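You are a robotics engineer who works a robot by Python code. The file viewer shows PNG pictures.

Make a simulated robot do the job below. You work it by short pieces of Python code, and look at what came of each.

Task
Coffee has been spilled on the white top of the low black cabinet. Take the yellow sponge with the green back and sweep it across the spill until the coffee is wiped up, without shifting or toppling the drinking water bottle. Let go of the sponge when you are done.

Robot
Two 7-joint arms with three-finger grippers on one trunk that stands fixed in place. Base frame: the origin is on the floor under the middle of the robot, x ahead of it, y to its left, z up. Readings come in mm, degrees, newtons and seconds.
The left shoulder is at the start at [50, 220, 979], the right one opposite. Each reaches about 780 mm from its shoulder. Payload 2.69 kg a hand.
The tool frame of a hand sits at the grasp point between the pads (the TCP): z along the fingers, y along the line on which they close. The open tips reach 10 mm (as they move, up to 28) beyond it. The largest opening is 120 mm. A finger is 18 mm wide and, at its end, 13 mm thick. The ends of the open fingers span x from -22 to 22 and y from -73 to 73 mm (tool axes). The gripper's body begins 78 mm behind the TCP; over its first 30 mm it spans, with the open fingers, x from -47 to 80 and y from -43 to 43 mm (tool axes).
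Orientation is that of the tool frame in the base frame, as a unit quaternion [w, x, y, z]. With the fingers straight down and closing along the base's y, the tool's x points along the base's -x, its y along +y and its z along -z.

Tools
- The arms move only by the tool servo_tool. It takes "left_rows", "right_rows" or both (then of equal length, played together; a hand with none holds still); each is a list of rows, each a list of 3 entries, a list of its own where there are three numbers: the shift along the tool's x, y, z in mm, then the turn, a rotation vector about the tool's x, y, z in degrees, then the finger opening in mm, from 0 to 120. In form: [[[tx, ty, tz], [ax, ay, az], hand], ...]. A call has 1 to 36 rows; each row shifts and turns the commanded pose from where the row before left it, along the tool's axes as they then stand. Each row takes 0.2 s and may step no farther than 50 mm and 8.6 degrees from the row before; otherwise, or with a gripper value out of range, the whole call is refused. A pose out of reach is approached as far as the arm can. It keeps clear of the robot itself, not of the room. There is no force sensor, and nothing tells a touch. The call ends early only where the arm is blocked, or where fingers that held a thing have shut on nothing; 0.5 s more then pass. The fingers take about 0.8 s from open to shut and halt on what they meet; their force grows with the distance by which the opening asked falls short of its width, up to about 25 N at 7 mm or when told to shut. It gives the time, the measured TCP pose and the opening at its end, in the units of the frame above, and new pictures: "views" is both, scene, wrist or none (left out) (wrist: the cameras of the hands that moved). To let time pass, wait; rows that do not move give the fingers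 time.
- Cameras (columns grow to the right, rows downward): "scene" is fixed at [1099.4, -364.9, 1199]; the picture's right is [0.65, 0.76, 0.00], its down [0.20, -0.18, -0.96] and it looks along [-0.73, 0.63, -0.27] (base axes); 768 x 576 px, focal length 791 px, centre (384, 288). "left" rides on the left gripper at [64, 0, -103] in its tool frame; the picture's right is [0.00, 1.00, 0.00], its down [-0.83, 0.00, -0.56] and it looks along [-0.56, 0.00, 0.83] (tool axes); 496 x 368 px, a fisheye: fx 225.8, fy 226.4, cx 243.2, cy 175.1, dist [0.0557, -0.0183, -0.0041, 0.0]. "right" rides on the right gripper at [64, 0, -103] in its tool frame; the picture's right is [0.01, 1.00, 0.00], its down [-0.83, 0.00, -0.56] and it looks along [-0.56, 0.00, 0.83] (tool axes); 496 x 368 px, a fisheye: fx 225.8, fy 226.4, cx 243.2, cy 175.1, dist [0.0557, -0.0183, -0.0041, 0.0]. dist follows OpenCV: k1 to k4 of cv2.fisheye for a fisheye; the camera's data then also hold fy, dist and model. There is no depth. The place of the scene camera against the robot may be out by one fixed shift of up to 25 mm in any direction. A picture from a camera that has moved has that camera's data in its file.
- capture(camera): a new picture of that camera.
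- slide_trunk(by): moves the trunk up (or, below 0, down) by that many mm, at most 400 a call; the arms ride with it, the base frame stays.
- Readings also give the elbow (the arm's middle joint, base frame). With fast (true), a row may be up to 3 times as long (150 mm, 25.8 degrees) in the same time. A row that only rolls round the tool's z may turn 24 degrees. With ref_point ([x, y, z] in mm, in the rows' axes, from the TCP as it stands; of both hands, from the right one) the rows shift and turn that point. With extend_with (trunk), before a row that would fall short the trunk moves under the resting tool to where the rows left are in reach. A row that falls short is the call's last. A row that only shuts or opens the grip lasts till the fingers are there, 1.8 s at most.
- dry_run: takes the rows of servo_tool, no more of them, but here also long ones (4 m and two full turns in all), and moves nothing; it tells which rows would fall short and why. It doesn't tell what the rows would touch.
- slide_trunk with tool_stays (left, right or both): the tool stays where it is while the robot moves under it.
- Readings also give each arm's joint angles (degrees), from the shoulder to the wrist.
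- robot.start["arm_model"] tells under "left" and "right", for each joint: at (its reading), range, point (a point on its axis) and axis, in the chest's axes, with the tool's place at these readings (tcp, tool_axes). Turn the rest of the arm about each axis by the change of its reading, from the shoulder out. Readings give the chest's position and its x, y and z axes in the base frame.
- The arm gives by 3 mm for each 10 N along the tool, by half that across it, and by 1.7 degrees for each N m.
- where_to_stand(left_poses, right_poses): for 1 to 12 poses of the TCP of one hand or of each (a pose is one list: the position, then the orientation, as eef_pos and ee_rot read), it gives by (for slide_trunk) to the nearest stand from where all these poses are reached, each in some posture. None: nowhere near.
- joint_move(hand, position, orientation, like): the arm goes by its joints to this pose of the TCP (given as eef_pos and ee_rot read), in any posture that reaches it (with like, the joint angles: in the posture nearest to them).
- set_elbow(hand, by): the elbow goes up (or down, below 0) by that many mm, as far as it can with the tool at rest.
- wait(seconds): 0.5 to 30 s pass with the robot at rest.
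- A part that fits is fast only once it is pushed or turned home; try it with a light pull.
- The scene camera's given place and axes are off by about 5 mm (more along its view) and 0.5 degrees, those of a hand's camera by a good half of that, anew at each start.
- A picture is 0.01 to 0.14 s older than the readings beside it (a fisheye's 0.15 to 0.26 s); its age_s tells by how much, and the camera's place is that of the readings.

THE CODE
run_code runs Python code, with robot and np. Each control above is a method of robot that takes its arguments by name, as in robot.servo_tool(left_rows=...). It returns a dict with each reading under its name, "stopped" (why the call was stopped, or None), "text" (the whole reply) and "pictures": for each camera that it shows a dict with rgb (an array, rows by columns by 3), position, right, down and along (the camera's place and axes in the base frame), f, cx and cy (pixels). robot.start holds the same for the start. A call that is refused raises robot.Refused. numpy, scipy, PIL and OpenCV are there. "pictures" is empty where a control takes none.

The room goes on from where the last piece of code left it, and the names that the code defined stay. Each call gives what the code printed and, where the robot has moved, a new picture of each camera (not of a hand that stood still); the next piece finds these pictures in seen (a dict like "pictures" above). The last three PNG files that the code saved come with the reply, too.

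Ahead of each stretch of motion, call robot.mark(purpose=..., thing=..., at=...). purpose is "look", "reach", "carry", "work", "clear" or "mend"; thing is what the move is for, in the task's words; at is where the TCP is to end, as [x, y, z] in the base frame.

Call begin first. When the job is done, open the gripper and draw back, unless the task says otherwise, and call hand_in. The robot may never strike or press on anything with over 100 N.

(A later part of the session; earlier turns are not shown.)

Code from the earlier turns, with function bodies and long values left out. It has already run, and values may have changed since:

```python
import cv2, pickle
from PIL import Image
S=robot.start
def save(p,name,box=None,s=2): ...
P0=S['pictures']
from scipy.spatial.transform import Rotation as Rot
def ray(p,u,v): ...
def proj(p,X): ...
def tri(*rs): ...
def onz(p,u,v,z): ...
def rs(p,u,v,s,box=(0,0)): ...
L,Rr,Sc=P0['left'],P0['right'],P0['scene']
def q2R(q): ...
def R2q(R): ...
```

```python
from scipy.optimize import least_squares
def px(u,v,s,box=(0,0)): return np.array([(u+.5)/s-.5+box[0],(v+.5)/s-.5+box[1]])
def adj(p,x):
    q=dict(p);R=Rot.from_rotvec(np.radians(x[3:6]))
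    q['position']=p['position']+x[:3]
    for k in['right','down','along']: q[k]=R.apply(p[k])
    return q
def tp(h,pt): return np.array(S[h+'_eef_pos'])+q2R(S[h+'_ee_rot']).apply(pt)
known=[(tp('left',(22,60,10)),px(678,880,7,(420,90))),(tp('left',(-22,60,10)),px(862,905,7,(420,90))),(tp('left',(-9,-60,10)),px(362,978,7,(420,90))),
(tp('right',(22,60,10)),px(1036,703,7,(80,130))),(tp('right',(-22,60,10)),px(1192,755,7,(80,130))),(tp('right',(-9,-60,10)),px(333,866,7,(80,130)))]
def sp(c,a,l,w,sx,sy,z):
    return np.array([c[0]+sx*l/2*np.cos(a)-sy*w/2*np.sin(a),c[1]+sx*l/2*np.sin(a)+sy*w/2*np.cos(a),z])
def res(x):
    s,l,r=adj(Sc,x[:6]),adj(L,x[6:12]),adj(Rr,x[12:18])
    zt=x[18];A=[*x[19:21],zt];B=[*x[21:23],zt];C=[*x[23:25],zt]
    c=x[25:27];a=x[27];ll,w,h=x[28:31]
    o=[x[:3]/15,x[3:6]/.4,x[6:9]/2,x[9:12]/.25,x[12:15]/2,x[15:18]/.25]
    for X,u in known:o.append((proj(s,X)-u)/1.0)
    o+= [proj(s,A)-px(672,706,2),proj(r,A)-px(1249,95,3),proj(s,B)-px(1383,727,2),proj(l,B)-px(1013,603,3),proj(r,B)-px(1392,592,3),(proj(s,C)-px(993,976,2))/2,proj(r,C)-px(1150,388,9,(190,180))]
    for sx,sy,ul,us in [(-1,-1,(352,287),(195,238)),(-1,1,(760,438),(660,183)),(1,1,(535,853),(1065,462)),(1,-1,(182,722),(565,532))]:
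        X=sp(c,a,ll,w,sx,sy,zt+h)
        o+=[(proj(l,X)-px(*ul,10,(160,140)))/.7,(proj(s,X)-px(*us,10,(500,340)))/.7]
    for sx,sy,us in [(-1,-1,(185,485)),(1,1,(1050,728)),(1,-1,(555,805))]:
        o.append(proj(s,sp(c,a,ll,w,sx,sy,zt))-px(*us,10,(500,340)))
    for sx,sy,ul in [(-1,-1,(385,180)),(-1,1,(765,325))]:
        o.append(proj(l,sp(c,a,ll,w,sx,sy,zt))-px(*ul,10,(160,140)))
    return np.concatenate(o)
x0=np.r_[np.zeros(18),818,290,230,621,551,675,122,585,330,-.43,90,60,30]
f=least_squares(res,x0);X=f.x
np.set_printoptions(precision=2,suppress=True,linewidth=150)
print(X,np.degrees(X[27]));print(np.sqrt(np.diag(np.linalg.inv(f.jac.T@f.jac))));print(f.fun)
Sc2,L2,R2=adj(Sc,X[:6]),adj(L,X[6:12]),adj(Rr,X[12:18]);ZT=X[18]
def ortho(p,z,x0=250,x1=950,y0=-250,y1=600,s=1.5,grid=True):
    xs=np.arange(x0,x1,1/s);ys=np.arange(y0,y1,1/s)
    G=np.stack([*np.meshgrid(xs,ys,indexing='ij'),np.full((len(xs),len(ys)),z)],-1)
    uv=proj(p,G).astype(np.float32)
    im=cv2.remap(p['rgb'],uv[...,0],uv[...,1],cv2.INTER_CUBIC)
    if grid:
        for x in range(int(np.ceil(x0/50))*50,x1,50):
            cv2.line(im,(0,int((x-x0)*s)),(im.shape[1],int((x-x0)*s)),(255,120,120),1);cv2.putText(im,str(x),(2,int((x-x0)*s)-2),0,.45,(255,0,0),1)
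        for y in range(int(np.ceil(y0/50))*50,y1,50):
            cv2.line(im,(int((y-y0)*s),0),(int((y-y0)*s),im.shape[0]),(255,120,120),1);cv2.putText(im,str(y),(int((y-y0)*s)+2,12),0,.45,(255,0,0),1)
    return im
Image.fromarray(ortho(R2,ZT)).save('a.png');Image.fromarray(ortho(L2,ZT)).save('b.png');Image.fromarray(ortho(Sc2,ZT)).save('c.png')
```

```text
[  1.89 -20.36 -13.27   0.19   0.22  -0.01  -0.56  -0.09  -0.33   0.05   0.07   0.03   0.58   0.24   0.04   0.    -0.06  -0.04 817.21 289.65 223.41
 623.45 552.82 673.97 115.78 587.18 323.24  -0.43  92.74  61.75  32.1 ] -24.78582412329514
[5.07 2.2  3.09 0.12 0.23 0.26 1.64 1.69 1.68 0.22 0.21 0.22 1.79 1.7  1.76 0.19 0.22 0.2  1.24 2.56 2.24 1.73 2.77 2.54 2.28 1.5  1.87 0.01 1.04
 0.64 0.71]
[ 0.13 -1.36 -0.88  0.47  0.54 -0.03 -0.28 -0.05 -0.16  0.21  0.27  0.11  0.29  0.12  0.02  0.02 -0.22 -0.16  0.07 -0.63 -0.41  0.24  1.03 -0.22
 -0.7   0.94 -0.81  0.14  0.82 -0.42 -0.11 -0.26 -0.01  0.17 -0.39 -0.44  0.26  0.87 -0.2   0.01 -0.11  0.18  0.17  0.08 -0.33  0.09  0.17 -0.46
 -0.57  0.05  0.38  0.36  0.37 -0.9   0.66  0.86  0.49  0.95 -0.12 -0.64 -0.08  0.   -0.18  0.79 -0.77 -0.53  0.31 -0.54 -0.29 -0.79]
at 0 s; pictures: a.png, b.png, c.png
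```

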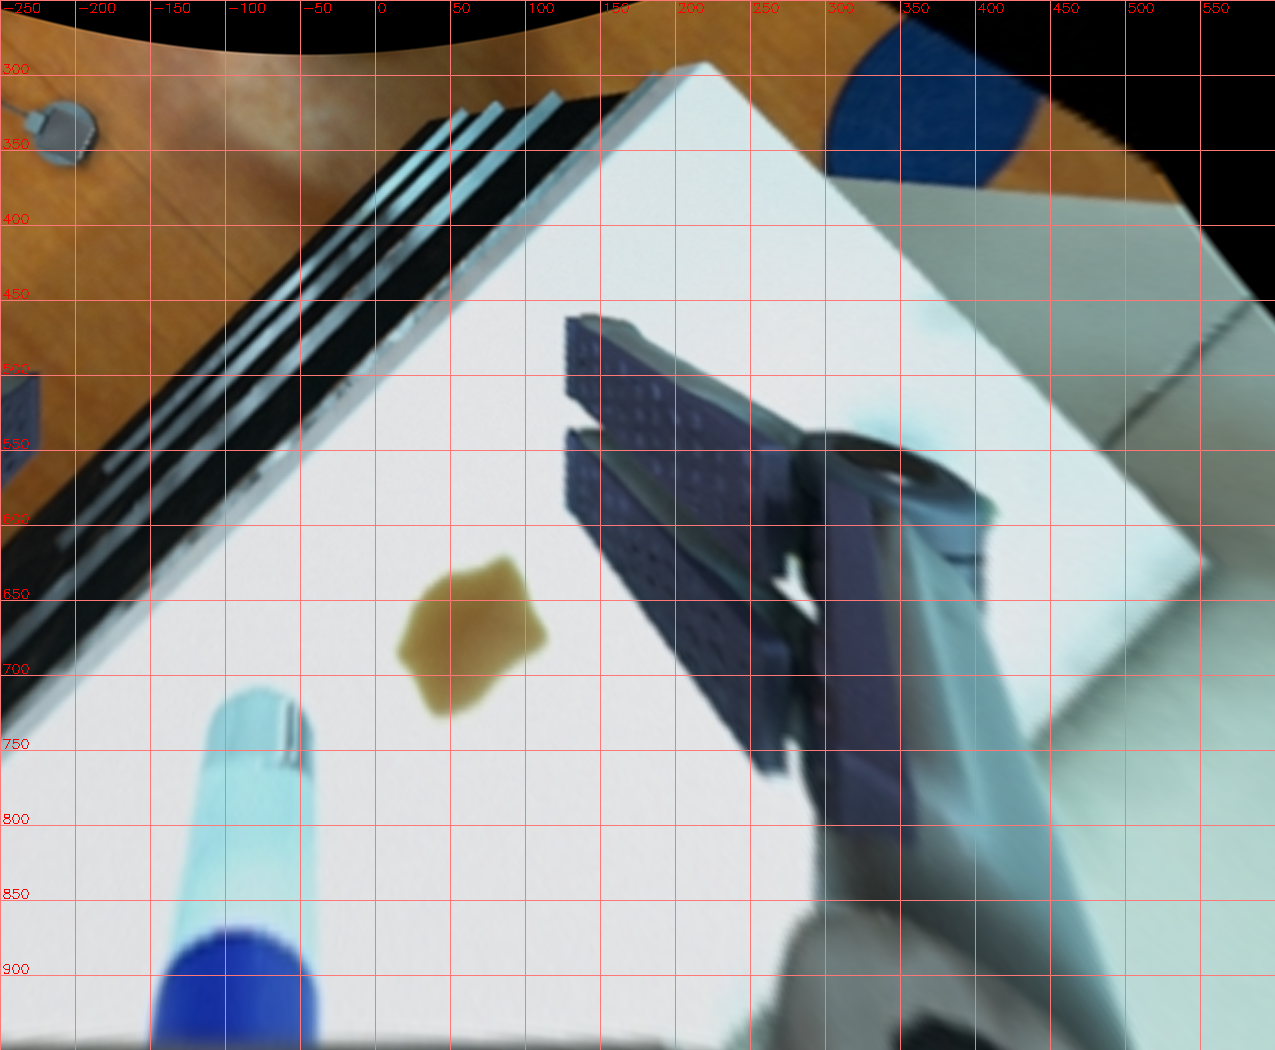

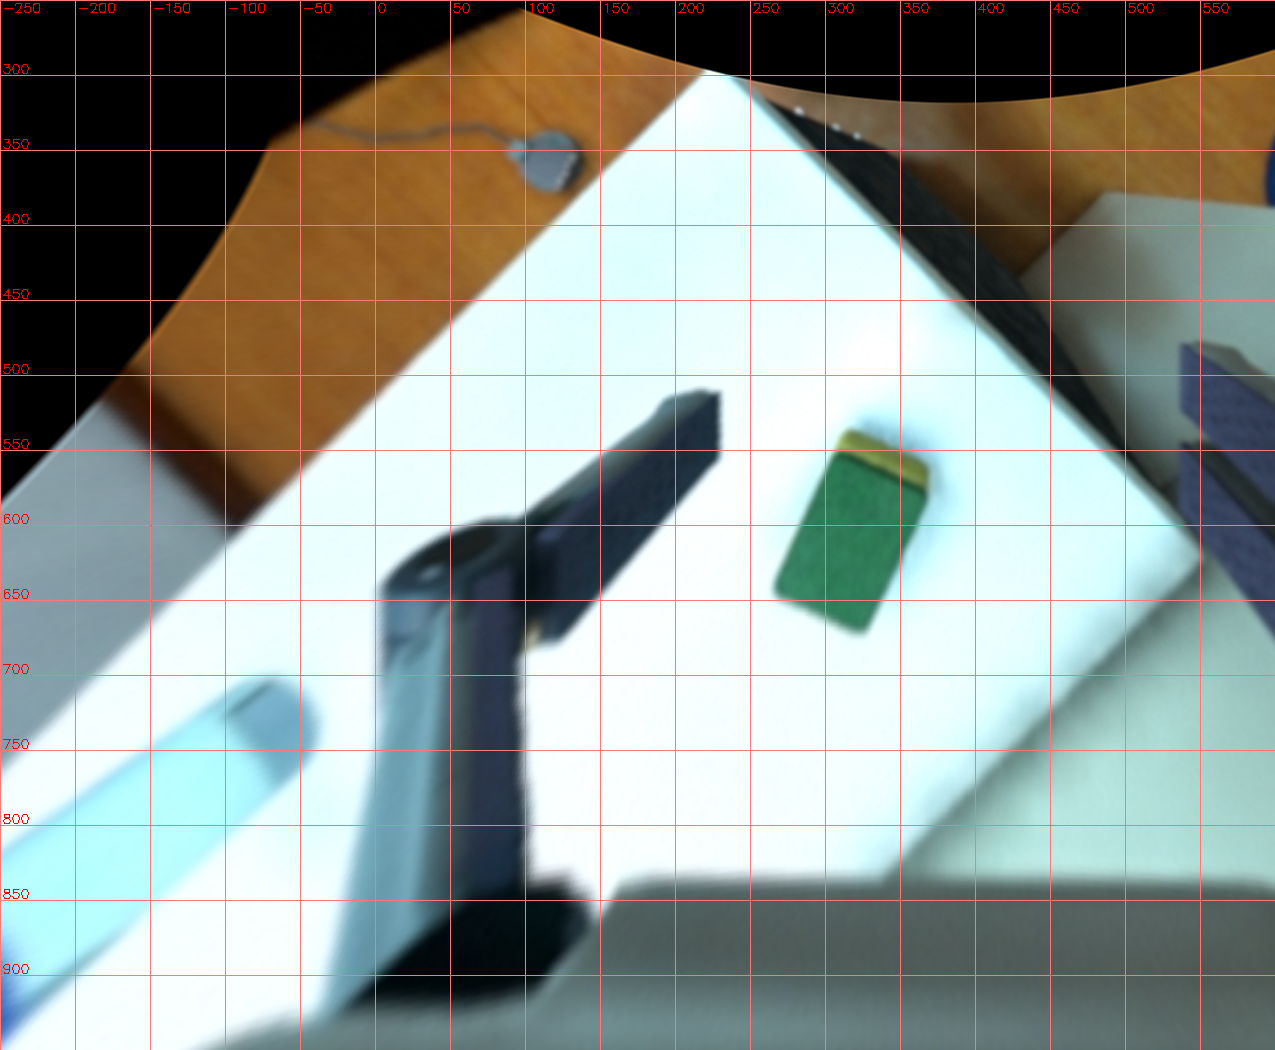

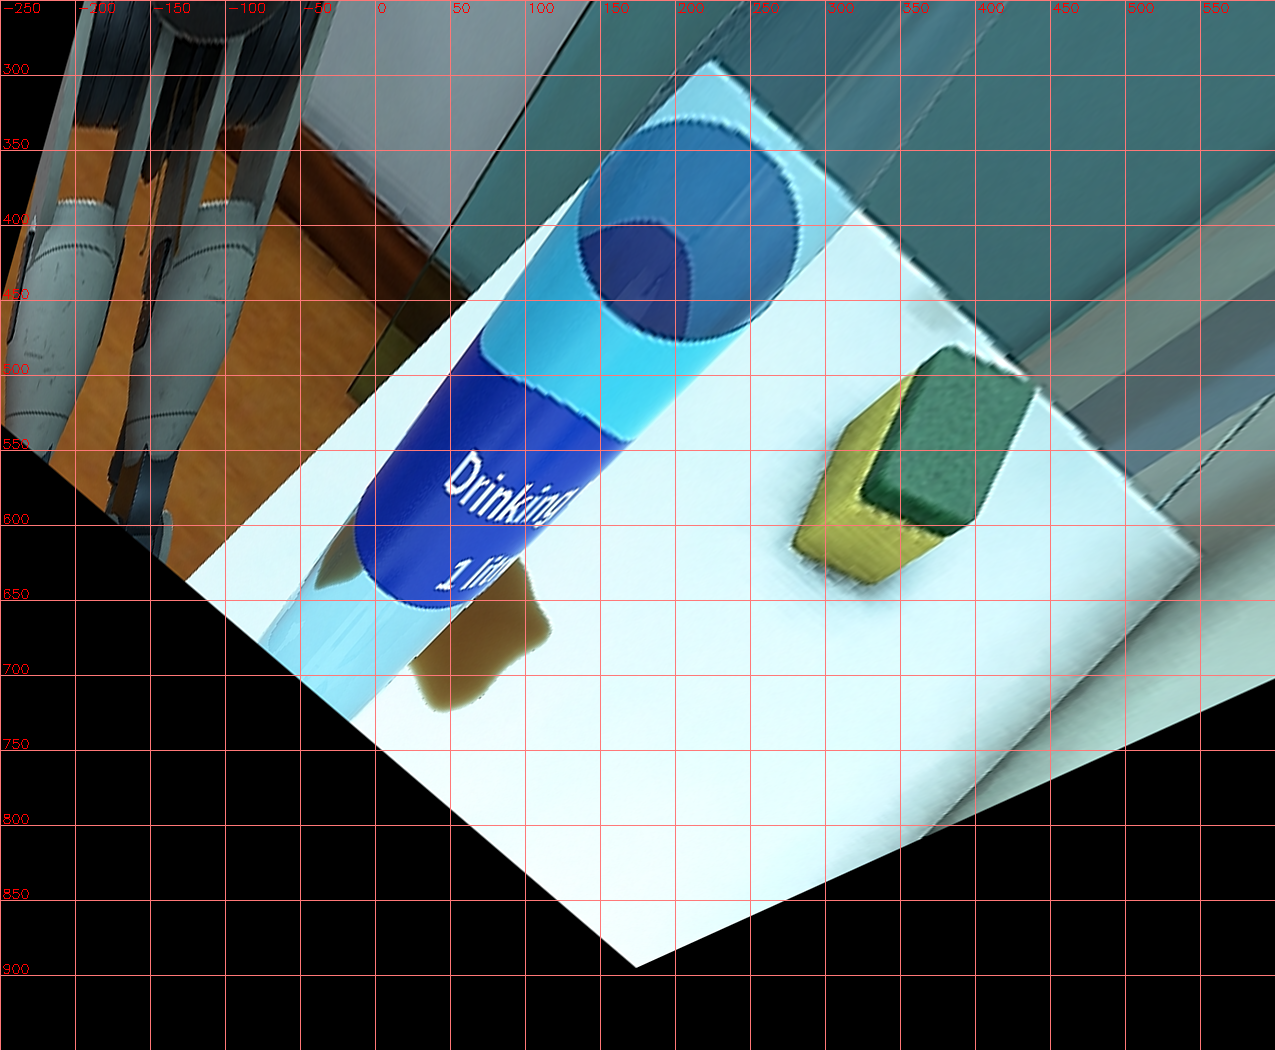

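```python
Rdown=q2R([0,0,1,0])
def ori(yaw,tilt): return Rot.from_euler('z',yaw,degrees=True)*Rot.from_euler('y',-tilt,degrees=True)*Rdown
print(ori(0,30).as_matrix())
for tilt in [0,10,15,20,25,30,35,40]:
    out=[]
    for poses in [[([587,323,850],-25)],[([700,50,850],-20)],[([730,30,850],-20)],[([587,323,850],-25),([587,323,920],-25),([720,40,850],-20),([620,60,850],-20)]]:
        try:
            r=robot.where_to_stand(left_poses=[list(p)+R2q(ori(y,tilt)) for p,y in poses]);out.append(r['text'])
        except robot.Refused as e: out.append(str(e))
    print(tilt,out)
```

```text
[[-0.87  0.    0.5 ]
 [ 0.    1.    0.  ]
 [-0.5   0.   -0.87]]
0 ['by: None', 'by: None', 'by: None', 'by: None']
10 ['by: 0.0', 'by: None', 'by: None', 'by: None']
15 ['by: 0.0', 'by: None', 'by: None', 'by: None']
20 ['by: 0.0', 'by: None', 'by: None', 'by: None']
25 ['by: 0.0', 'by: None', 'by: None', 'by: None']
30 ['by: 0.0', 'by: None', 'by: None', 'by: None']
35 ['by: 0.0', 'by: None', 'by: None', 'by: None']
40 ['by: 0.0', 'by: 0.0', 'by: None', 'by: None']
at 0 s; pictures: scene
```

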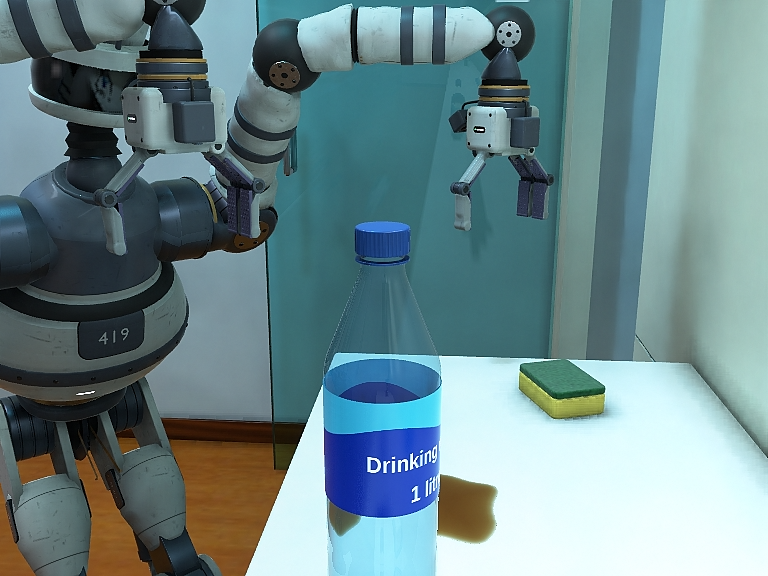

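```python
sh=np.array([50,220.])
def wts(poses):
    return robot.where_to_stand(left_poses=poses)['by']
for tilt in [20,25,30,35,40,45]:
    a=np.radians(-15);lo,hi=540,740;b=None
    for i in range(6):
        m=(lo+hi)/2;p=sh+m*np.array([np.cos(a),np.sin(a)])
        r=wts([[float(p[0]),float(p[1]),853.]+R2q(ori(-15,tilt))])
        if r is None: hi=m
        else: lo=m;b=r
    print(tilt,lo,b)
am=S['arm_model']['left'];pts=np.array(am['point'])
print(np.linalg.norm(pts[3]-pts[1]),np.linalg.norm(pts[5]-pts[3]),np.linalg.norm(np.array(am['tcp'])-pts[5]))
# spill outline
im=ortho(R2,ZT,580,780,-20,125,2,False).astype(int)
m=((im[...,0]-im[...,2])>15).astype(np.uint8)
ii,jj=np.nonzero(m);SP=np.c_[580+ii/2,-20+jj/2]
print(SP.min(0),SP.max(0),len(SP)/4,np.linalg.norm(SP-sh,axis=1).min(),np.linalg.norm(SP-sh,axis=1).max())
# bottle
o,d=rs(Sc2,765,453,2)
t=(np.array([742,-76])-o[:2])@d[:2]/(d[:2]@d[:2]);print('cap',o+t*d)
```

```text
20 602.5 0.0
25 621.25 0.0
30 640.0 0.0
35 655.625 0.0
40 674.375 0.0
45 690.0 0.0
292.5347500725341 270.30199777286145 220.4519448768824
[620.5  13.5] [729. 115.] 7227.75 585.7979600510743 702.1979777811953
cap [ 740.52  -77.74 1094.63]
at 0 s; pictures: scene
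```

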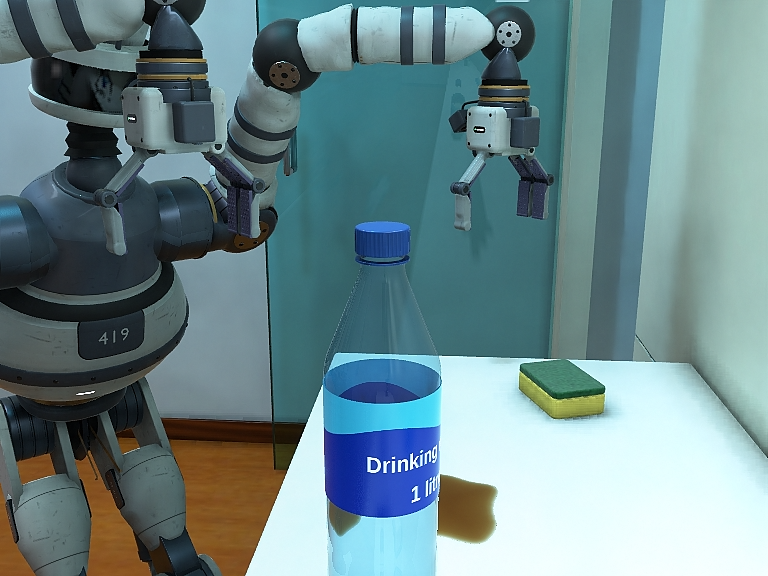

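```python
def onplane(p,uv,P,n):
    o,d=ray(p,*uv);return o+d*((P-o)@n)/(d@n)
for h,box,pv,kn in [('right',(80,130),(967,118),(1255,388)),('left',(420,90),(781,421),(917,628))]:
    R=q2R(S[h+'_ee_rot']);t=np.array(S[h+'_eef_pos'])
    a=[R.inv().apply(onplane(Sc2,px(*u,7,box),tp(h,(xx,0,0)),R.apply([1,0,0]))-t) for u,xx in[(pv,-28),(kn,-23)]]
    print(a,np.linalg.norm((a[0]-a[1])[1:]))
for yaw in [-15,-20,-25,-30]:
    a=np.radians(yaw);U=np.array([[np.cos(a),np.sin(a)],[-np.sin(a),np.cos(a)]])
    Q=(SP-[672,65])@U.T;print(yaw,Q.min(0),Q.max(0))
def mkrows(p,R,wps):
    rows=[];p=np.array(p,float)
    for q,Q,g in wps:
        q=np.array(q,float)
        rows.append([R.inv().apply(q-p).round(3).tolist(),np.degrees((R.inv()*Q).as_rotvec()).round(4).tolist(),float(g)]);p,R=q,Q
    return rows
TILT=36;YAW=-24.8
u=np.array([np.cos(np.radians(YAW)),np.sin(np.radians(YAW)),0])
G=np.array([587.2,323.2,ZT+39])-15*u
wps=[(G+[0,0,55]-25*u,ori(YAW,TILT),90),(G,ori(YAW,TILT),90),(G+[0,-30,40],ori(YAW,TILT),90),([590,120,856],ori(-20,TILT),90),([685,70,854],ori(-20,TILT),90),([675,30,854],ori(-20,TILT),90),([580,65,854],ori(-20,TILT),90)]
r=robot.dry_run(left_rows=mkrows(S['left_eef_pos'],q2R(S['left_ee_rot']),wps));print(r['text'])
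```

```text
[array([-28.  ,  27.4 , -82.45]), array([-23.  ,  73.28, -41.5 ])] 61.494214218258676
[array([-28. ,  22.6, -83.3]), array([-23.  ,  71.48, -41.61])] 64.24657347357018
-15 [-55.44 -47.1 ] [61.27 49.72]
-20 [-55.92 -45.32] [61.81 48.87]
-25 [-55.97 -45.22] [61.98 47.79]
-30 [-55.73 -45.07] [61.68 46.44]
left hand would fall short: row 6 (row 6: the arm would meet the robot's body; short by 27.0 mm and 0.0 degrees; another posture of the arm reaches the last pose; with extend_with the robot looks for a place from which the rows are in reach)
at 0 s; pictures: scene
```

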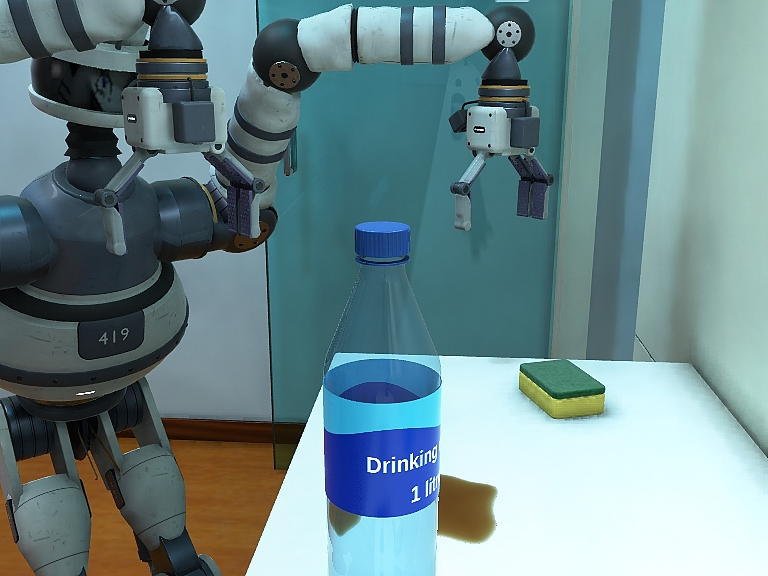

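```python
def W(uu,vv,z,yaw=-20,d=15):
    a=np.radians(-20);c=np.array([672+uu*np.cos(a)-vv*np.sin(a),65+uu*np.sin(a)+vv*np.cos(a),z])
    b=np.radians(yaw);return c-d*np.array([np.cos(b),np.sin(b),0])
G=np.array([587.2,323.2,ZT+41])-15*u
for yaw in[-20,-25]:
  pts=[(-80,28),(22,28),(27,-24),(-80,-24),(-80,2),(27,2)]
  wps=[(G+[0,0,55]-25*u,ori(YAW,TILT),90),(G,ori(YAW,TILT),90),(G+[0,-30,40],ori(YAW,TILT),60)]+[(W(a,b,856,yaw),ori(yaw,TILT),60) for a,b in pts]
  lr=mkrows(S['left_eef_pos'],q2R(S['left_ee_rot']),wps)
  print(yaw,robot.dry_run(left_rows=lr)['text'])
  for dy in[-60,-120]:
    Rq=q2R(S['right_ee_rot']);rp=np.array(S['right_eef_pos'])
    rr=mkrows(rp,Rq,[(rp+[0,dy,0],Rq,120)]*len(wps))
    print(yaw,dy,robot.dry_run(left_rows=lr,right_rows=rr)['text'])
```

```text
-20 every row is in reach
-20 -60 every row is in reach
-20 -120 every row is in reach
-25 every row is in reach
-25 -60 every row is in reach
-25 -120 every row is in reach
at 0 s; pictures: scene
```

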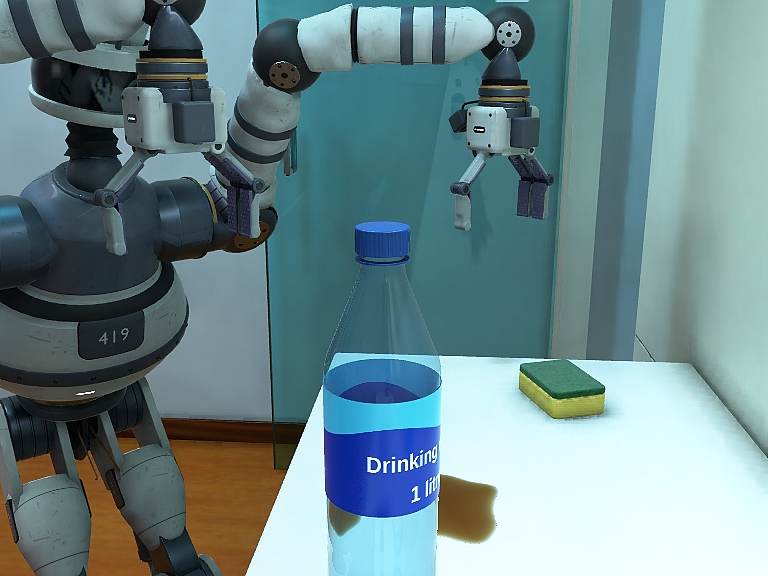

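```python
cur={'p':np.array(S['left_eef_pos']),'R':q2R(S['left_ee_rot']),'g':120.}
def seg(a,b,n,ease=True):
    (p0,R0,g0),(p1,R1,g1)=a,b;rv=(R0.inv()*R1).as_rotvec();o=[]
    for i in range(1,n+1):
        s=i/n
        if ease:s=0.5*s+0.5*(3*s*s-2*s**3)
        o.append((np.array(p0)+(np.array(p1)-p0)*s,R0*Rot.from_rotvec(rv*s),g0+(g1-g0)*s))
    return o
def here(): return (cur['p'],cur['R'],cur['g'])
def play(wps,**k):
    global last
    last=robot.servo_tool(left_rows=mkrows(cur['p'],cur['R'],wps),**k)
    cur['p'],cur['R'],cur['g']=wps[-1]
    print(last['text']);print('aim',cur['p'],np.round(R2q(cur['R']),3))
    return last
PRE=G+[0,0,50]-25*u
robot.mark(purpose='reach',thing='yellow sponge with the green back',at=G.tolist())
r=play(seg(here(),(PRE,ori(YAW,TILT),88),9))
```

```text
t: 2.5
left_eef_pos: [549.1, 338.9, 909.0]
left_ee_rot: [0.301, 0.201, 0.93, -0.064]
left_finger_gap: 86.6
left_joint angles: [163.9, -6.4, -44.4, 91.1, 75.9, -60.8, -94.2]
left_elbow: [260.0, 208.4, 1183.1]
right_eef_pos: [402.5, -43.2, 1035.0]
right_ee_rot: [-0.001, 0.001, 1.0, 0.001]
right_finger_gap: 120.0
right_joint angles: [161.7, 12.6, 77.1, 73.4, 133.5, 101.4, -119.8]
right_elbow: [258.1, -257.7, 1185.5]
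left joints allow a turn about the tool's z of: [80.0, -260.0]
trunk travel left (down, up): [-350.0, 88.0]
chest position: [32.2, -0.2, 988.6]
chest axes: [[0.9011, 0.0, -0.4336], [0.0, 1.0, -0.0001], [0.4336, 0.0001, 0.9011]]
aim [550.89 339.98 908.21] [ 0.3   0.2   0.93 -0.07]
at 3 s; pictures: scene, left
```

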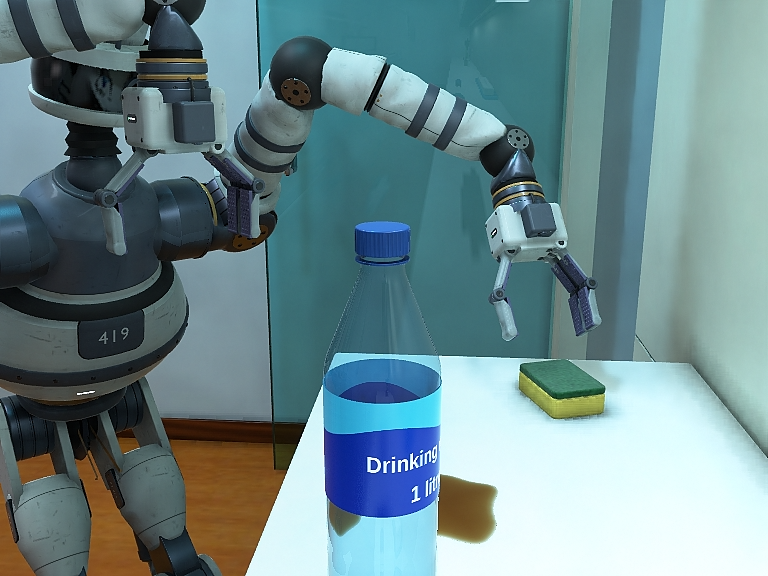

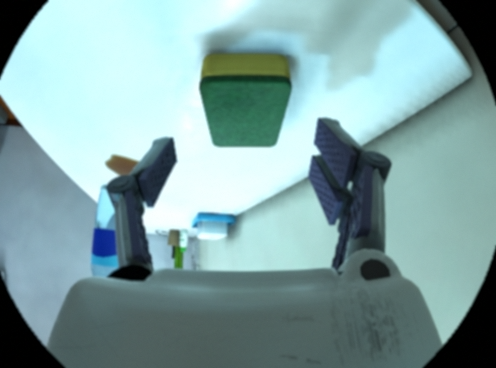

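```python
P1=dict(seen)
def overlay(p,segs,name,box,s):
    im=cv2.resize(np.ascontiguousarray(p['rgb'][box[1]:box[3],box[0]:box[2]]),None,fx=s,fy=s,interpolation=cv2.INTER_CUBIC)
    for a,b in segs:
        uv=(proj(p,np.linspace(a,b,12))-box[:2]+.5)*s-.5
        cv2.polylines(im,[uv.round().astype(np.int32)],False,(255,0,0),1)
    Image.fromarray(im).save(name)
def boxsegs(c,a,l,w,z0,z1):
    cs=[(-1,-1),(-1,1),(1,1),(1,-1)];o=[]
    for i in range(4):
        for z in(z0,z1):o.append((sp(c,a,l,w,*cs[i],z),sp(c,a,l,w,*cs[(i+1)%4],z)))
        o.append((sp(c,a,l,w,*cs[i],z0),sp(c,a,l,w,*cs[i],z1)))
    return o
def fsegs(r,zt):
    t=np.array(r['left_eef_pos']);R=q2R(r['left_ee_rot']);g=r['left_finger_gap']/2
    return [(t+R.apply([22,g,zt]),t+R.apply([-22,g,zt])),(t+R.apply([9,-g,zt]),t+R.apply([-9,-g,zt]))]
sg=boxsegs(X[25:27],X[27],X[28],X[29],ZT,ZT+X[30])+fsegs(last,23)
print(q2R(last['left_ee_rot']).inv().apply(P1['left']['position']-last['left_eef_pos']))
overlay(P1['left'],sg,'a.png',(140,30,360,200),6)
overlay(adj(P1['scene'],X[:6]),sg,'b.png',(470,270,630,430),7)
```

```text
[  61.78    1.89 -104.82]
at 3 s; pictures: a.png, b.png
```

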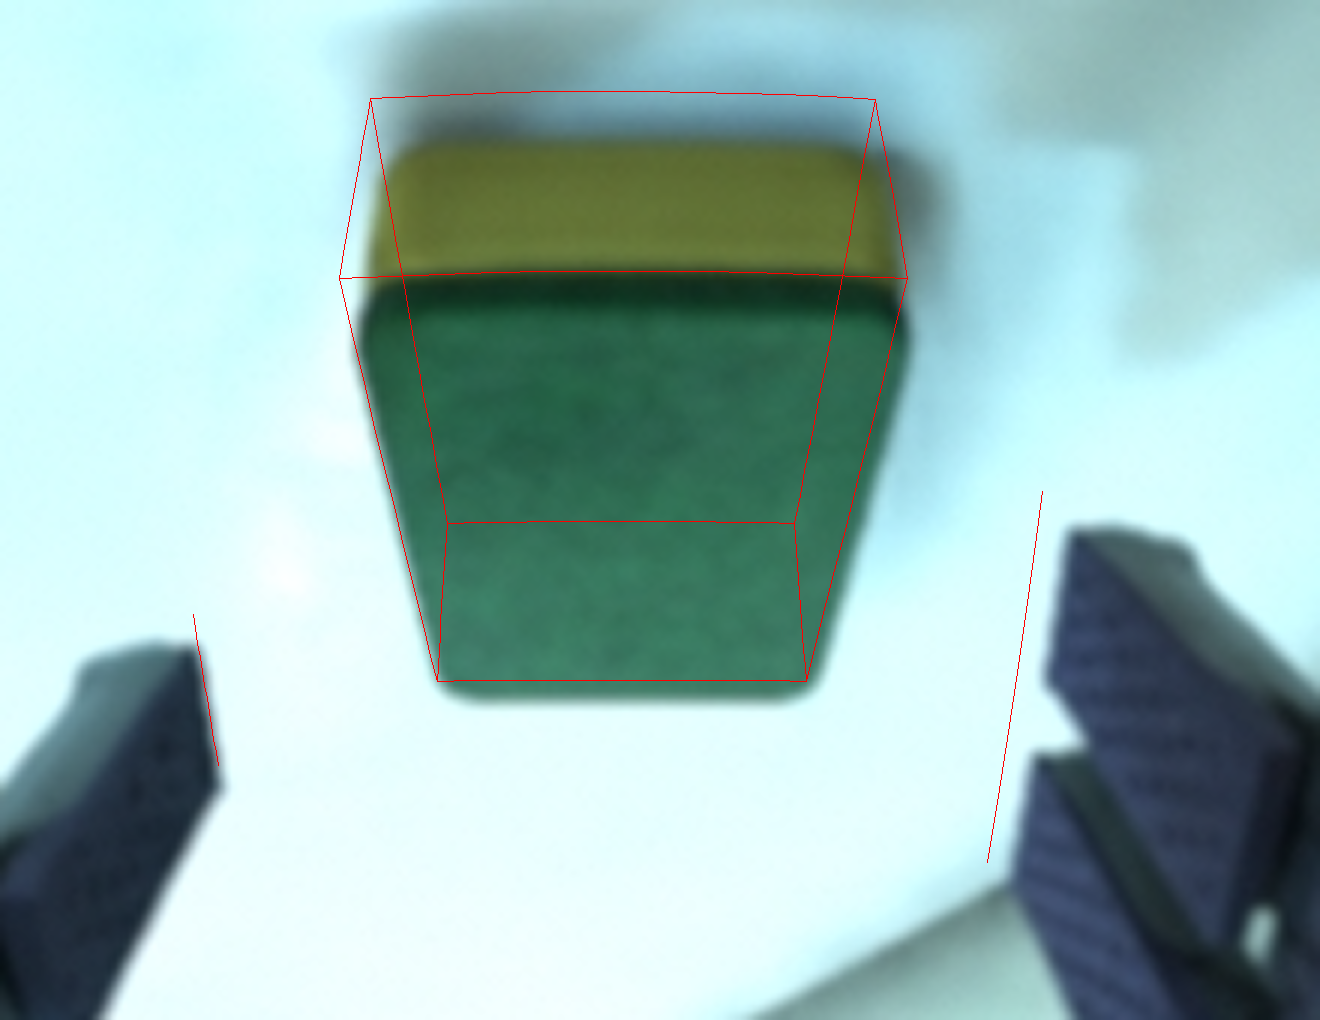

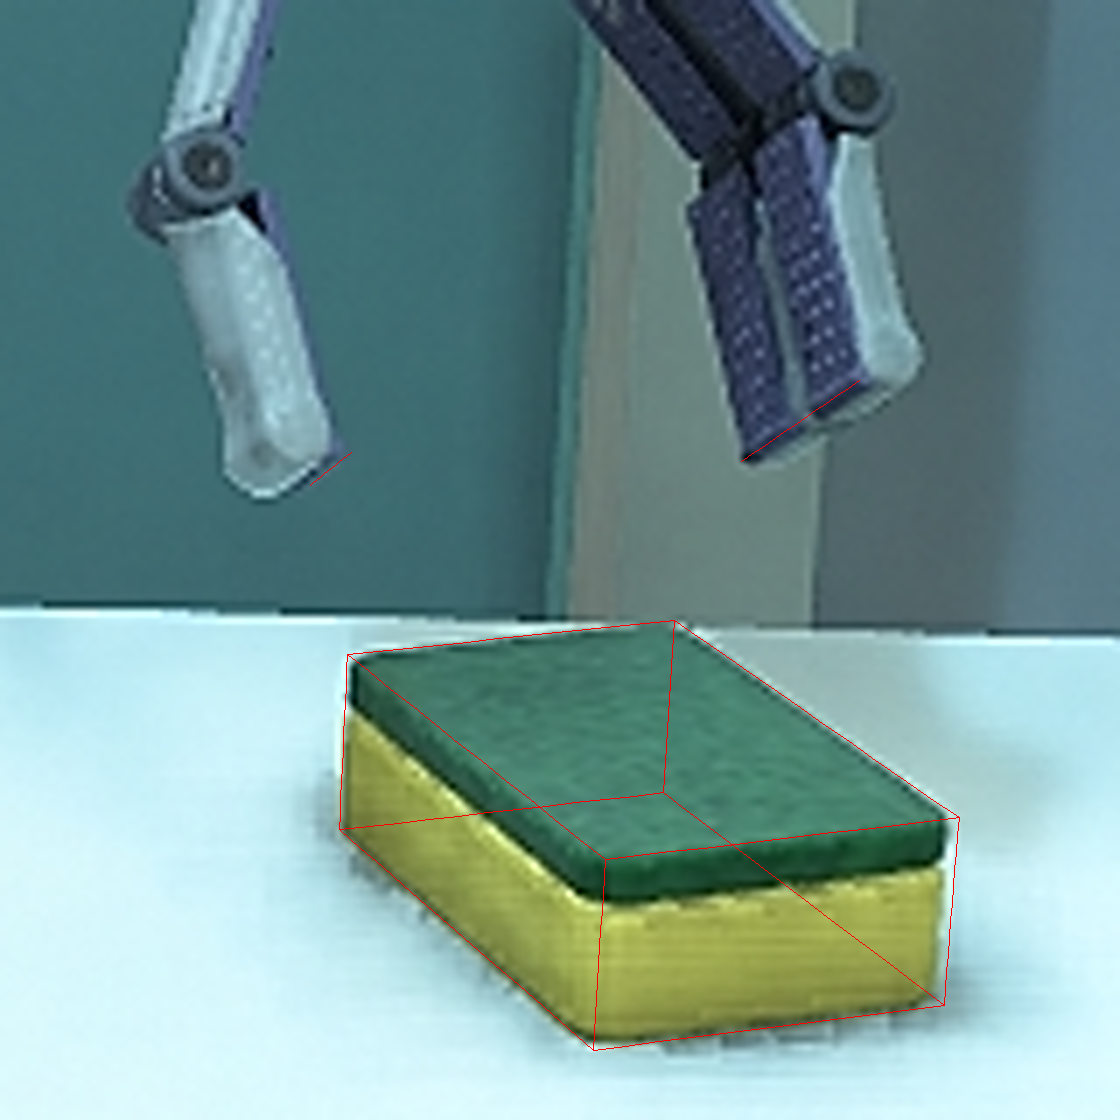

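```python
R1=last
def handcam(p,r,m,h='left'):
    t=np.array(r[h+'_eef_pos']);R=q2R(r[h+'_ee_rot']);q=dict(p);D=Rot.from_rotvec(np.radians(m[3:6]))
    s_,c_=0.5567,0.8307
    q['position']=t+R.apply(np.array([64,0,-103])+m[:3])
    for k,v in[('right',[0,1,0]),('down',[-c_,0,-s_]),('along',[-s_,0,c_])]:q[k]=(R*D).apply(v)
    return q
def res2(x):
    s,r=adj(Sc,x[:6]),adj(Rr,x[12:18]);l=handcam(L,S,x[6:12]);l1=handcam(P1['left'],R1,x[6:12]);l1['position']=l1['position']+x[32:35]
    zt=x[18];A=[*x[19:21],zt];B=[*x[21:23],zt];C=[*x[23:25],zt]
    c=x[25:27];a=x[27];ll,w,h=x[28:31]
    o=[x[:3]/15,x[3:6]/.4,x[6:9]/2.5,x[9:12]/.35,x[12:15]/2.5,x[15:18]/.3,x[32:35]/1]
    for Y,uu in known:o.append((proj(s,Y)-uu)/1.0)
    t=np.array(R1['left_eef_pos'])+x[32:35];R=q2R(R1['left_ee_rot']);g=43.5
    for pt,us,ul in[((22,g),(750,463),(1070,527)),((-22,g),(868,383),(1010,880)),((9,-g),None,(197,647)),((-9,-g),(348,450),(224,792))]:
        Y=t+R.apply([*pt,x[31]])
        if us:o.append(proj(s,Y)-px(*us,7,(470,270)))
        o.append(proj(l1,Y)-px(*ul,6,(140,30)))
    o+= [proj(s,A)-px(672,706,2),proj(r,A)-px(1249,95,3),proj(s,B)-px(1383,727,2),proj(l,B)-px(1013,603,3),proj(r,B)-px(1392,592,3),(proj(s,C)-px(993,976,2))/2,proj(r,C)-px(1150,388,9,(190,180))]
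    for sx,sy,ul,us,u1 in [(-1,-1,(352,287),(195,238),(352,312)),(-1,1,(760,438),(660,183),(922,312)),(1,1,(535,853),(1065,462),(817,702)),(1,-1,(182,722),(565,532),(440,702))]:
        Y=sp(c,a,ll,w,sx,sy,zt+h)
        o+=[(proj(l,Y)-px(*ul,10,(160,140)))/.7,(proj(s,Y)-px(*us,10,(500,340)))/.7,proj(l1,Y)-px(*u1,6,(140,30))]
    for sx,sy,us in [(-1,-1,(185,485)),(1,1,(1050,728)),(1,-1,(555,805))]:
        o.append(proj(s,sp(c,a,ll,w,sx,sy,zt))-px(*us,10,(500,340)))
    for sx,sy,ul,u1 in [(-1,-1,(385,180),(385,143)),(-1,1,(765,325),(887,145))]:
        Y=sp(c,a,ll,w,sx,sy,zt)
        o+=[proj(l,Y)-px(*ul,10,(160,140)),(proj(l1,Y)-px(*u1,6,(140,30)))/1.5]
    return np.concatenate(o)
f=least_squares(res2,np.r_[X,23,0,0,0]);X2=f.x
print(X2,np.degrees(X2[27]));print(np.sqrt(np.diag(np.linalg.inv(f.jac.T@f.jac))));print(np.abs(f.fun).max(),f.fun.std())
```

```text
[ -0.26 -19.92 -12.79   0.23   0.12  -0.05   0.53  -0.21  -0.23   0.04  -0.12   0.21   1.19   0.47  -0.01   0.01  -0.1   -0.05 818.38 291.01 222.63
 623.34 551.82 673.88 115.49 586.98 323.34  -0.43  91.96  61.69  31.42  21.66  -0.33   0.67  -1.03] -24.792964104103863
[4.51 2.14 2.8  0.11 0.21 0.24 0.68 0.71 1.3  0.24 0.24 0.2  2.1  2.   2.13 0.22 0.25 0.22 1.   2.46 2.16 1.46 2.01 2.4  2.18 0.91 0.85 0.01 0.88
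 0.5  0.63 1.14 0.81 0.74 0.73]
1.648309815882044 0.6086336539362478
at 3 s; pictures: none, as the robot has not moved
```

```python
ZT=818.3;Sc2=adj(Sc,X2[:6]);R2=adj(Rr,X2[12:18])
G=np.array([587.0,323.3,858.3])-15*u
robot.mark(purpose='reach',thing='yellow sponge with the green back',at=G.tolist())
Q=ori(YAW,TILT)
r=play(seg(here(),(G,Q,80),5)+[(G,Q,80),(G,Q,45)])
RG=r
```

```text
t: 5.1
left_eef_pos: [573.2, 328.8, 862.2]
left_ee_rot: [0.304, 0.204, 0.928, -0.067]
left_finger_gap: 46.6
left_joint angles: [158.1, -4.4, -39.6, 88.6, 80.0, -55.2, -97.1]
left_elbow: [281.3, 217.0, 1161.2]
right_eef_pos: [402.3, -43.2, 1035.0]
right_ee_rot: [-0.001, 0.001, 1.0, 0.001]
right_finger_gap: 120.0
right_joint angles: [161.7, 12.6, 77.1, 73.4, 133.5, 101.4, -119.8]
right_elbow: [258.1, -257.7, 1185.5]
left joints allow a turn about the tool's z of: [100.0, -270.0]
trunk travel left (down, up): [-350.0, 88.0]
chest position: [32.0, -0.3, 988.6]
chest axes: [[0.9012, 0.0, -0.4334], [0.0, 1.0, 0.0], [0.4334, 0.0, 0.9012]]
aim [573.38 329.59 858.3 ] [ 0.3   0.2   0.93 -0.07]
at 5 s; pictures: scene, left
```

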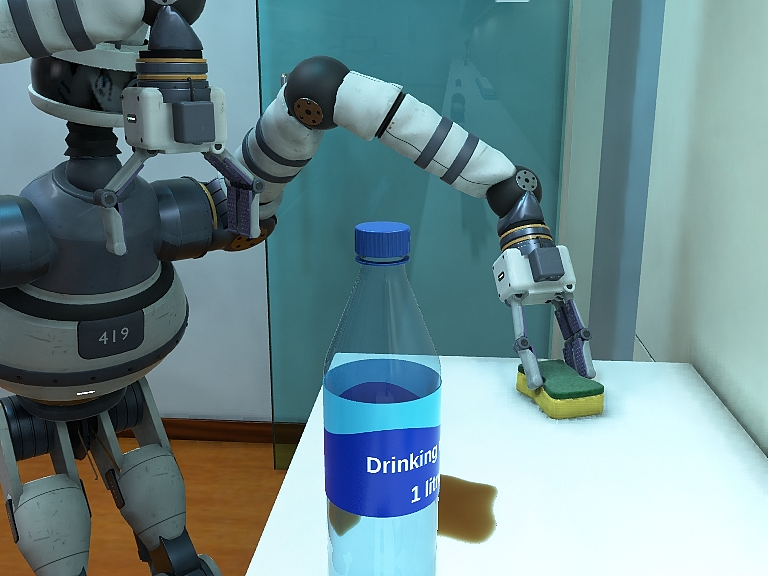

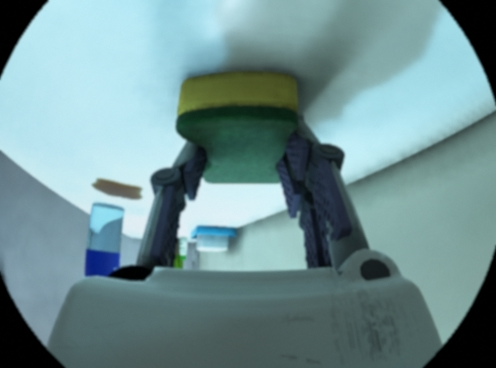

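```python
P2=dict(seen)
sg=boxsegs(X2[25:27],X2[27],X2[28],X2[29],ZT,ZT+X2[30])+fsegs(last,27.5)
overlay(handcam(P2['left'],last,X2[6:12]),sg,'a.png',(140,40,360,230),6)
overlay(adj(P2['scene'],X2[:6]),sg,'b.png',(490,310,620,430),9)
c=robot.capture(camera='right');print(c['text']);save(c['pictures']['right'],'c.png',(250,100,496,280),5)
```

```text
taken
at 5 s; pictures: a.png, b.png, c.png
```

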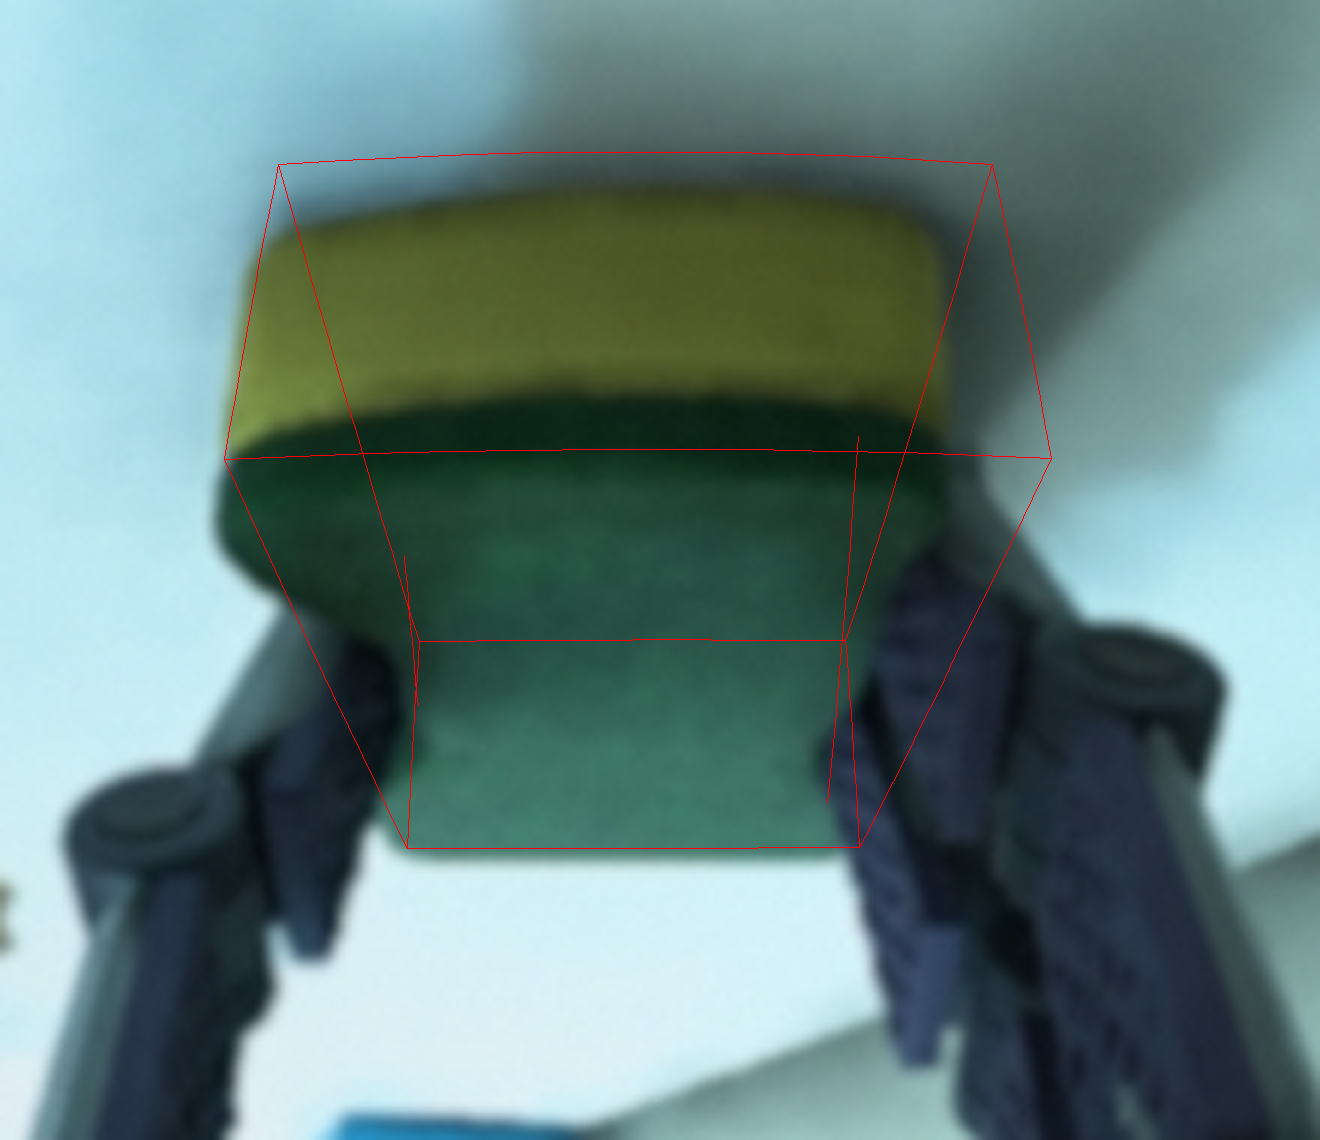

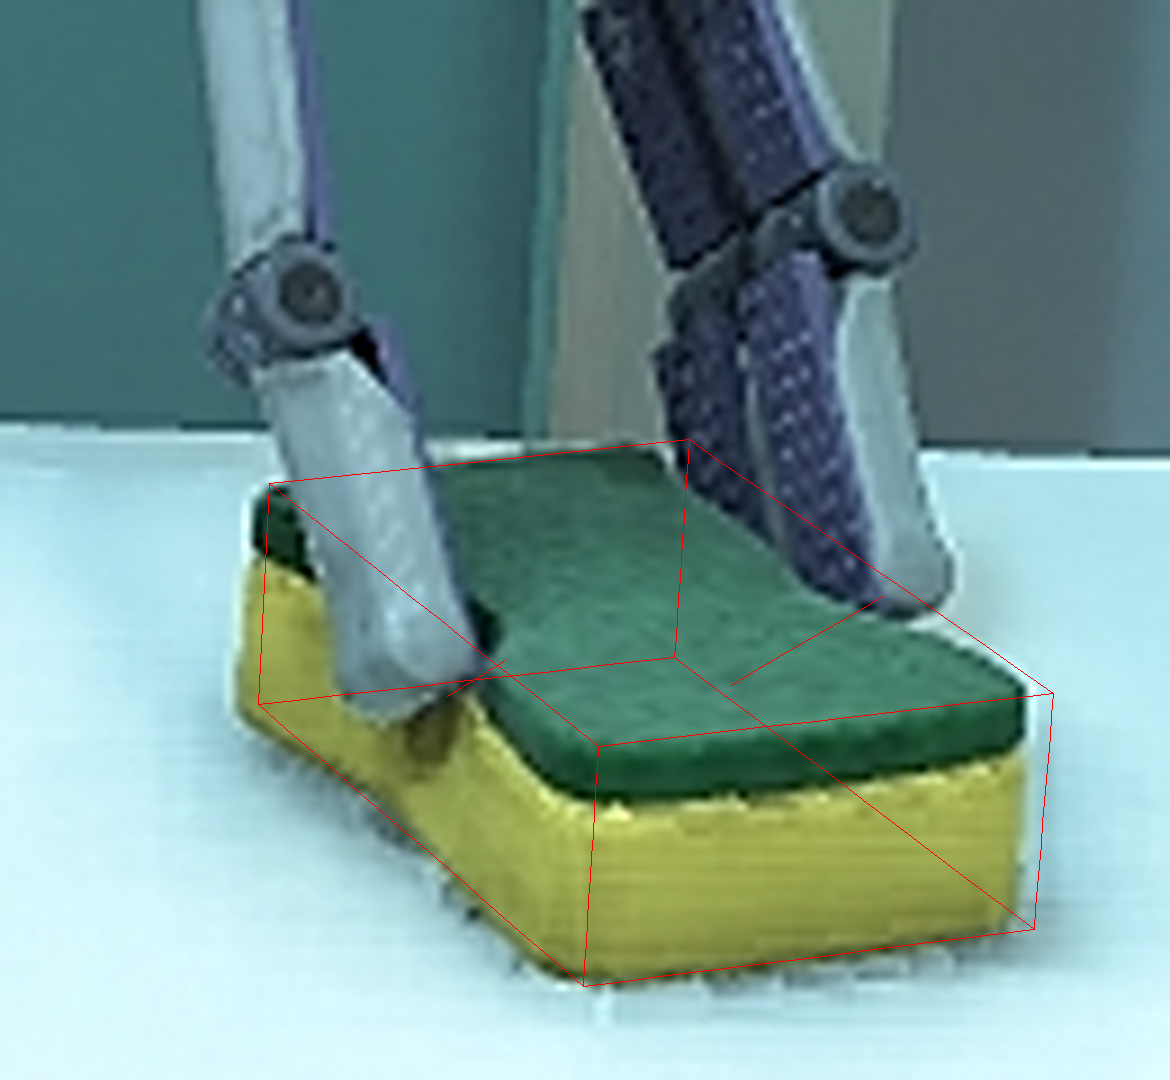

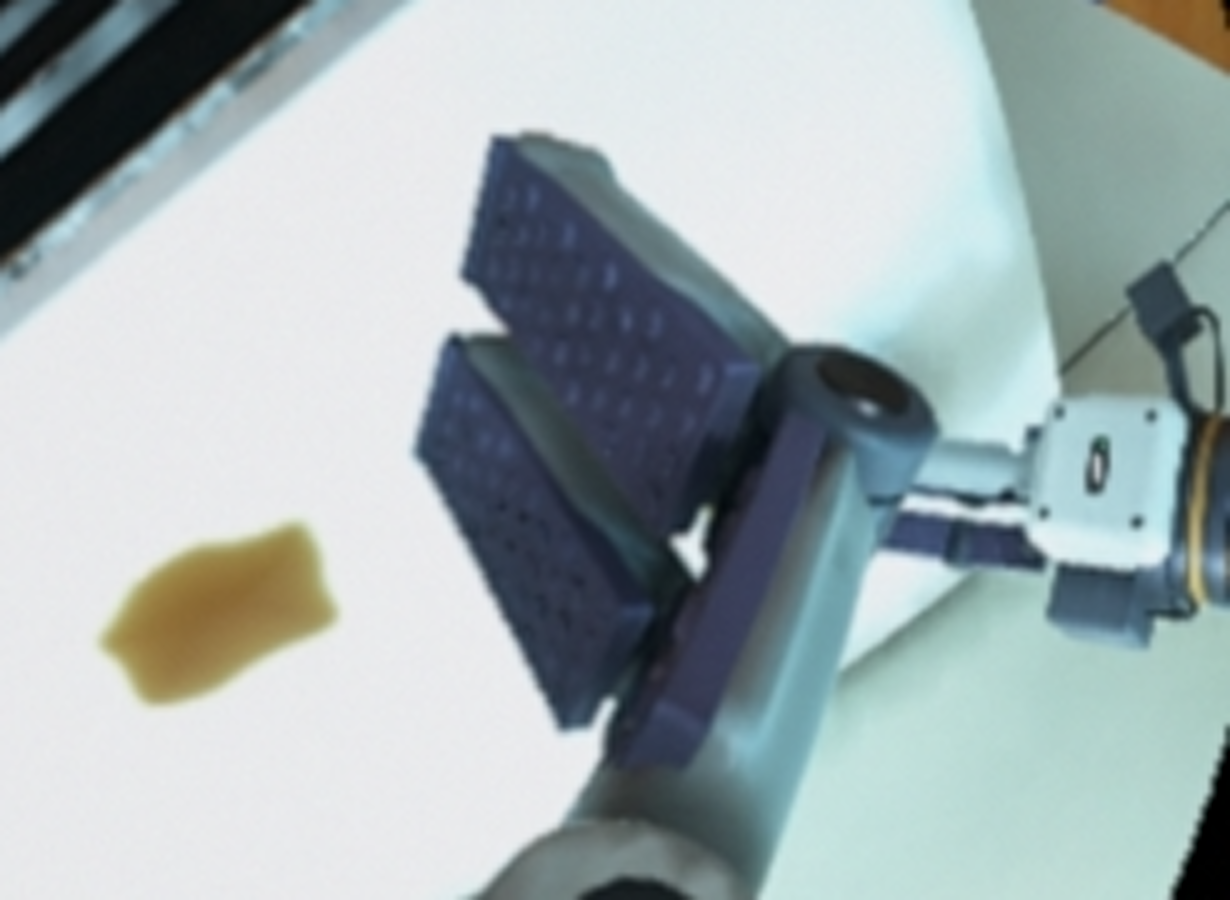

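```python
from scipy.interpolate import CubicSpline
QW=ori(-20,TILT)
H1=W(22,28,876)
p0=cur['p'].copy();n=10;wps=[(p0,Q,41),(p0+[0,0,14],Q,41)]
for (p,R,g),i in zip(seg((p0+[0,0,14],Q,41),(H1,QW,41),n),range(1,n+1)):
    wps.append((p+[0,0,22*np.sin(np.pi*i/n)**0.8 if i<n else 0],R,g))
chk=wps+[(W(22,28,857),QW,41),(W(-85,28,857),QW,41),(W(-85,-24,857),QW,41),(W(27,-24,857),QW,41),(W(27,2,857),QW,41),(W(-85,2,857),QW,41)]
d=robot.dry_run(left_rows=mkrows(cur['p'],cur['R'],chk));print(d['text'])
if 'every row' in d['text']:
    robot.mark(purpose='carry',thing='yellow sponge with the green back',at=H1.tolist())
    r=play(wps)
    PR=robot.capture(camera='right')['pictures']['right'];save(PR,'c.png',(190,120,400,300),6)
```

```text
every row is in reach
t: 8.3
left_eef_pos: [690.9, 86.5, 877.8]
left_ee_rot: [0.303, 0.168, 0.937, -0.055]
left_finger_gap: 42.9
left_joint angles: [146.9, -19.4, -21.0, 50.0, 48.3, -43.6, -33.2]
left_elbow: [300.8, 135.5, 1100.3]
right_eef_pos: [402.6, -43.3, 1035.0]
right_ee_rot: [-0.001, 0.001, 1.0, 0.001]
right_finger_gap: 120.0
right_joint angles: [161.8, 12.6, 77.2, 73.3, 133.5, 101.5, -119.8]
right_elbow: [259.4, -256.8, 1182.8]
left joints allow a turn about the tool's z of: [180.0, -40.0]
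trunk travel left (down, up): [-350.0, 88.0]
chest position: [32.2, -0.4, 986.6]
chest axes: [[0.9006, 0.0, -0.4346], [0.0, 1.0, 0.0], [0.4346, 0.0, 0.9006]]
aim [688.15  88.92 876.  ] [ 0.3   0.17  0.94 -0.05]
at 8 s; pictures: scene, left, c.png
```

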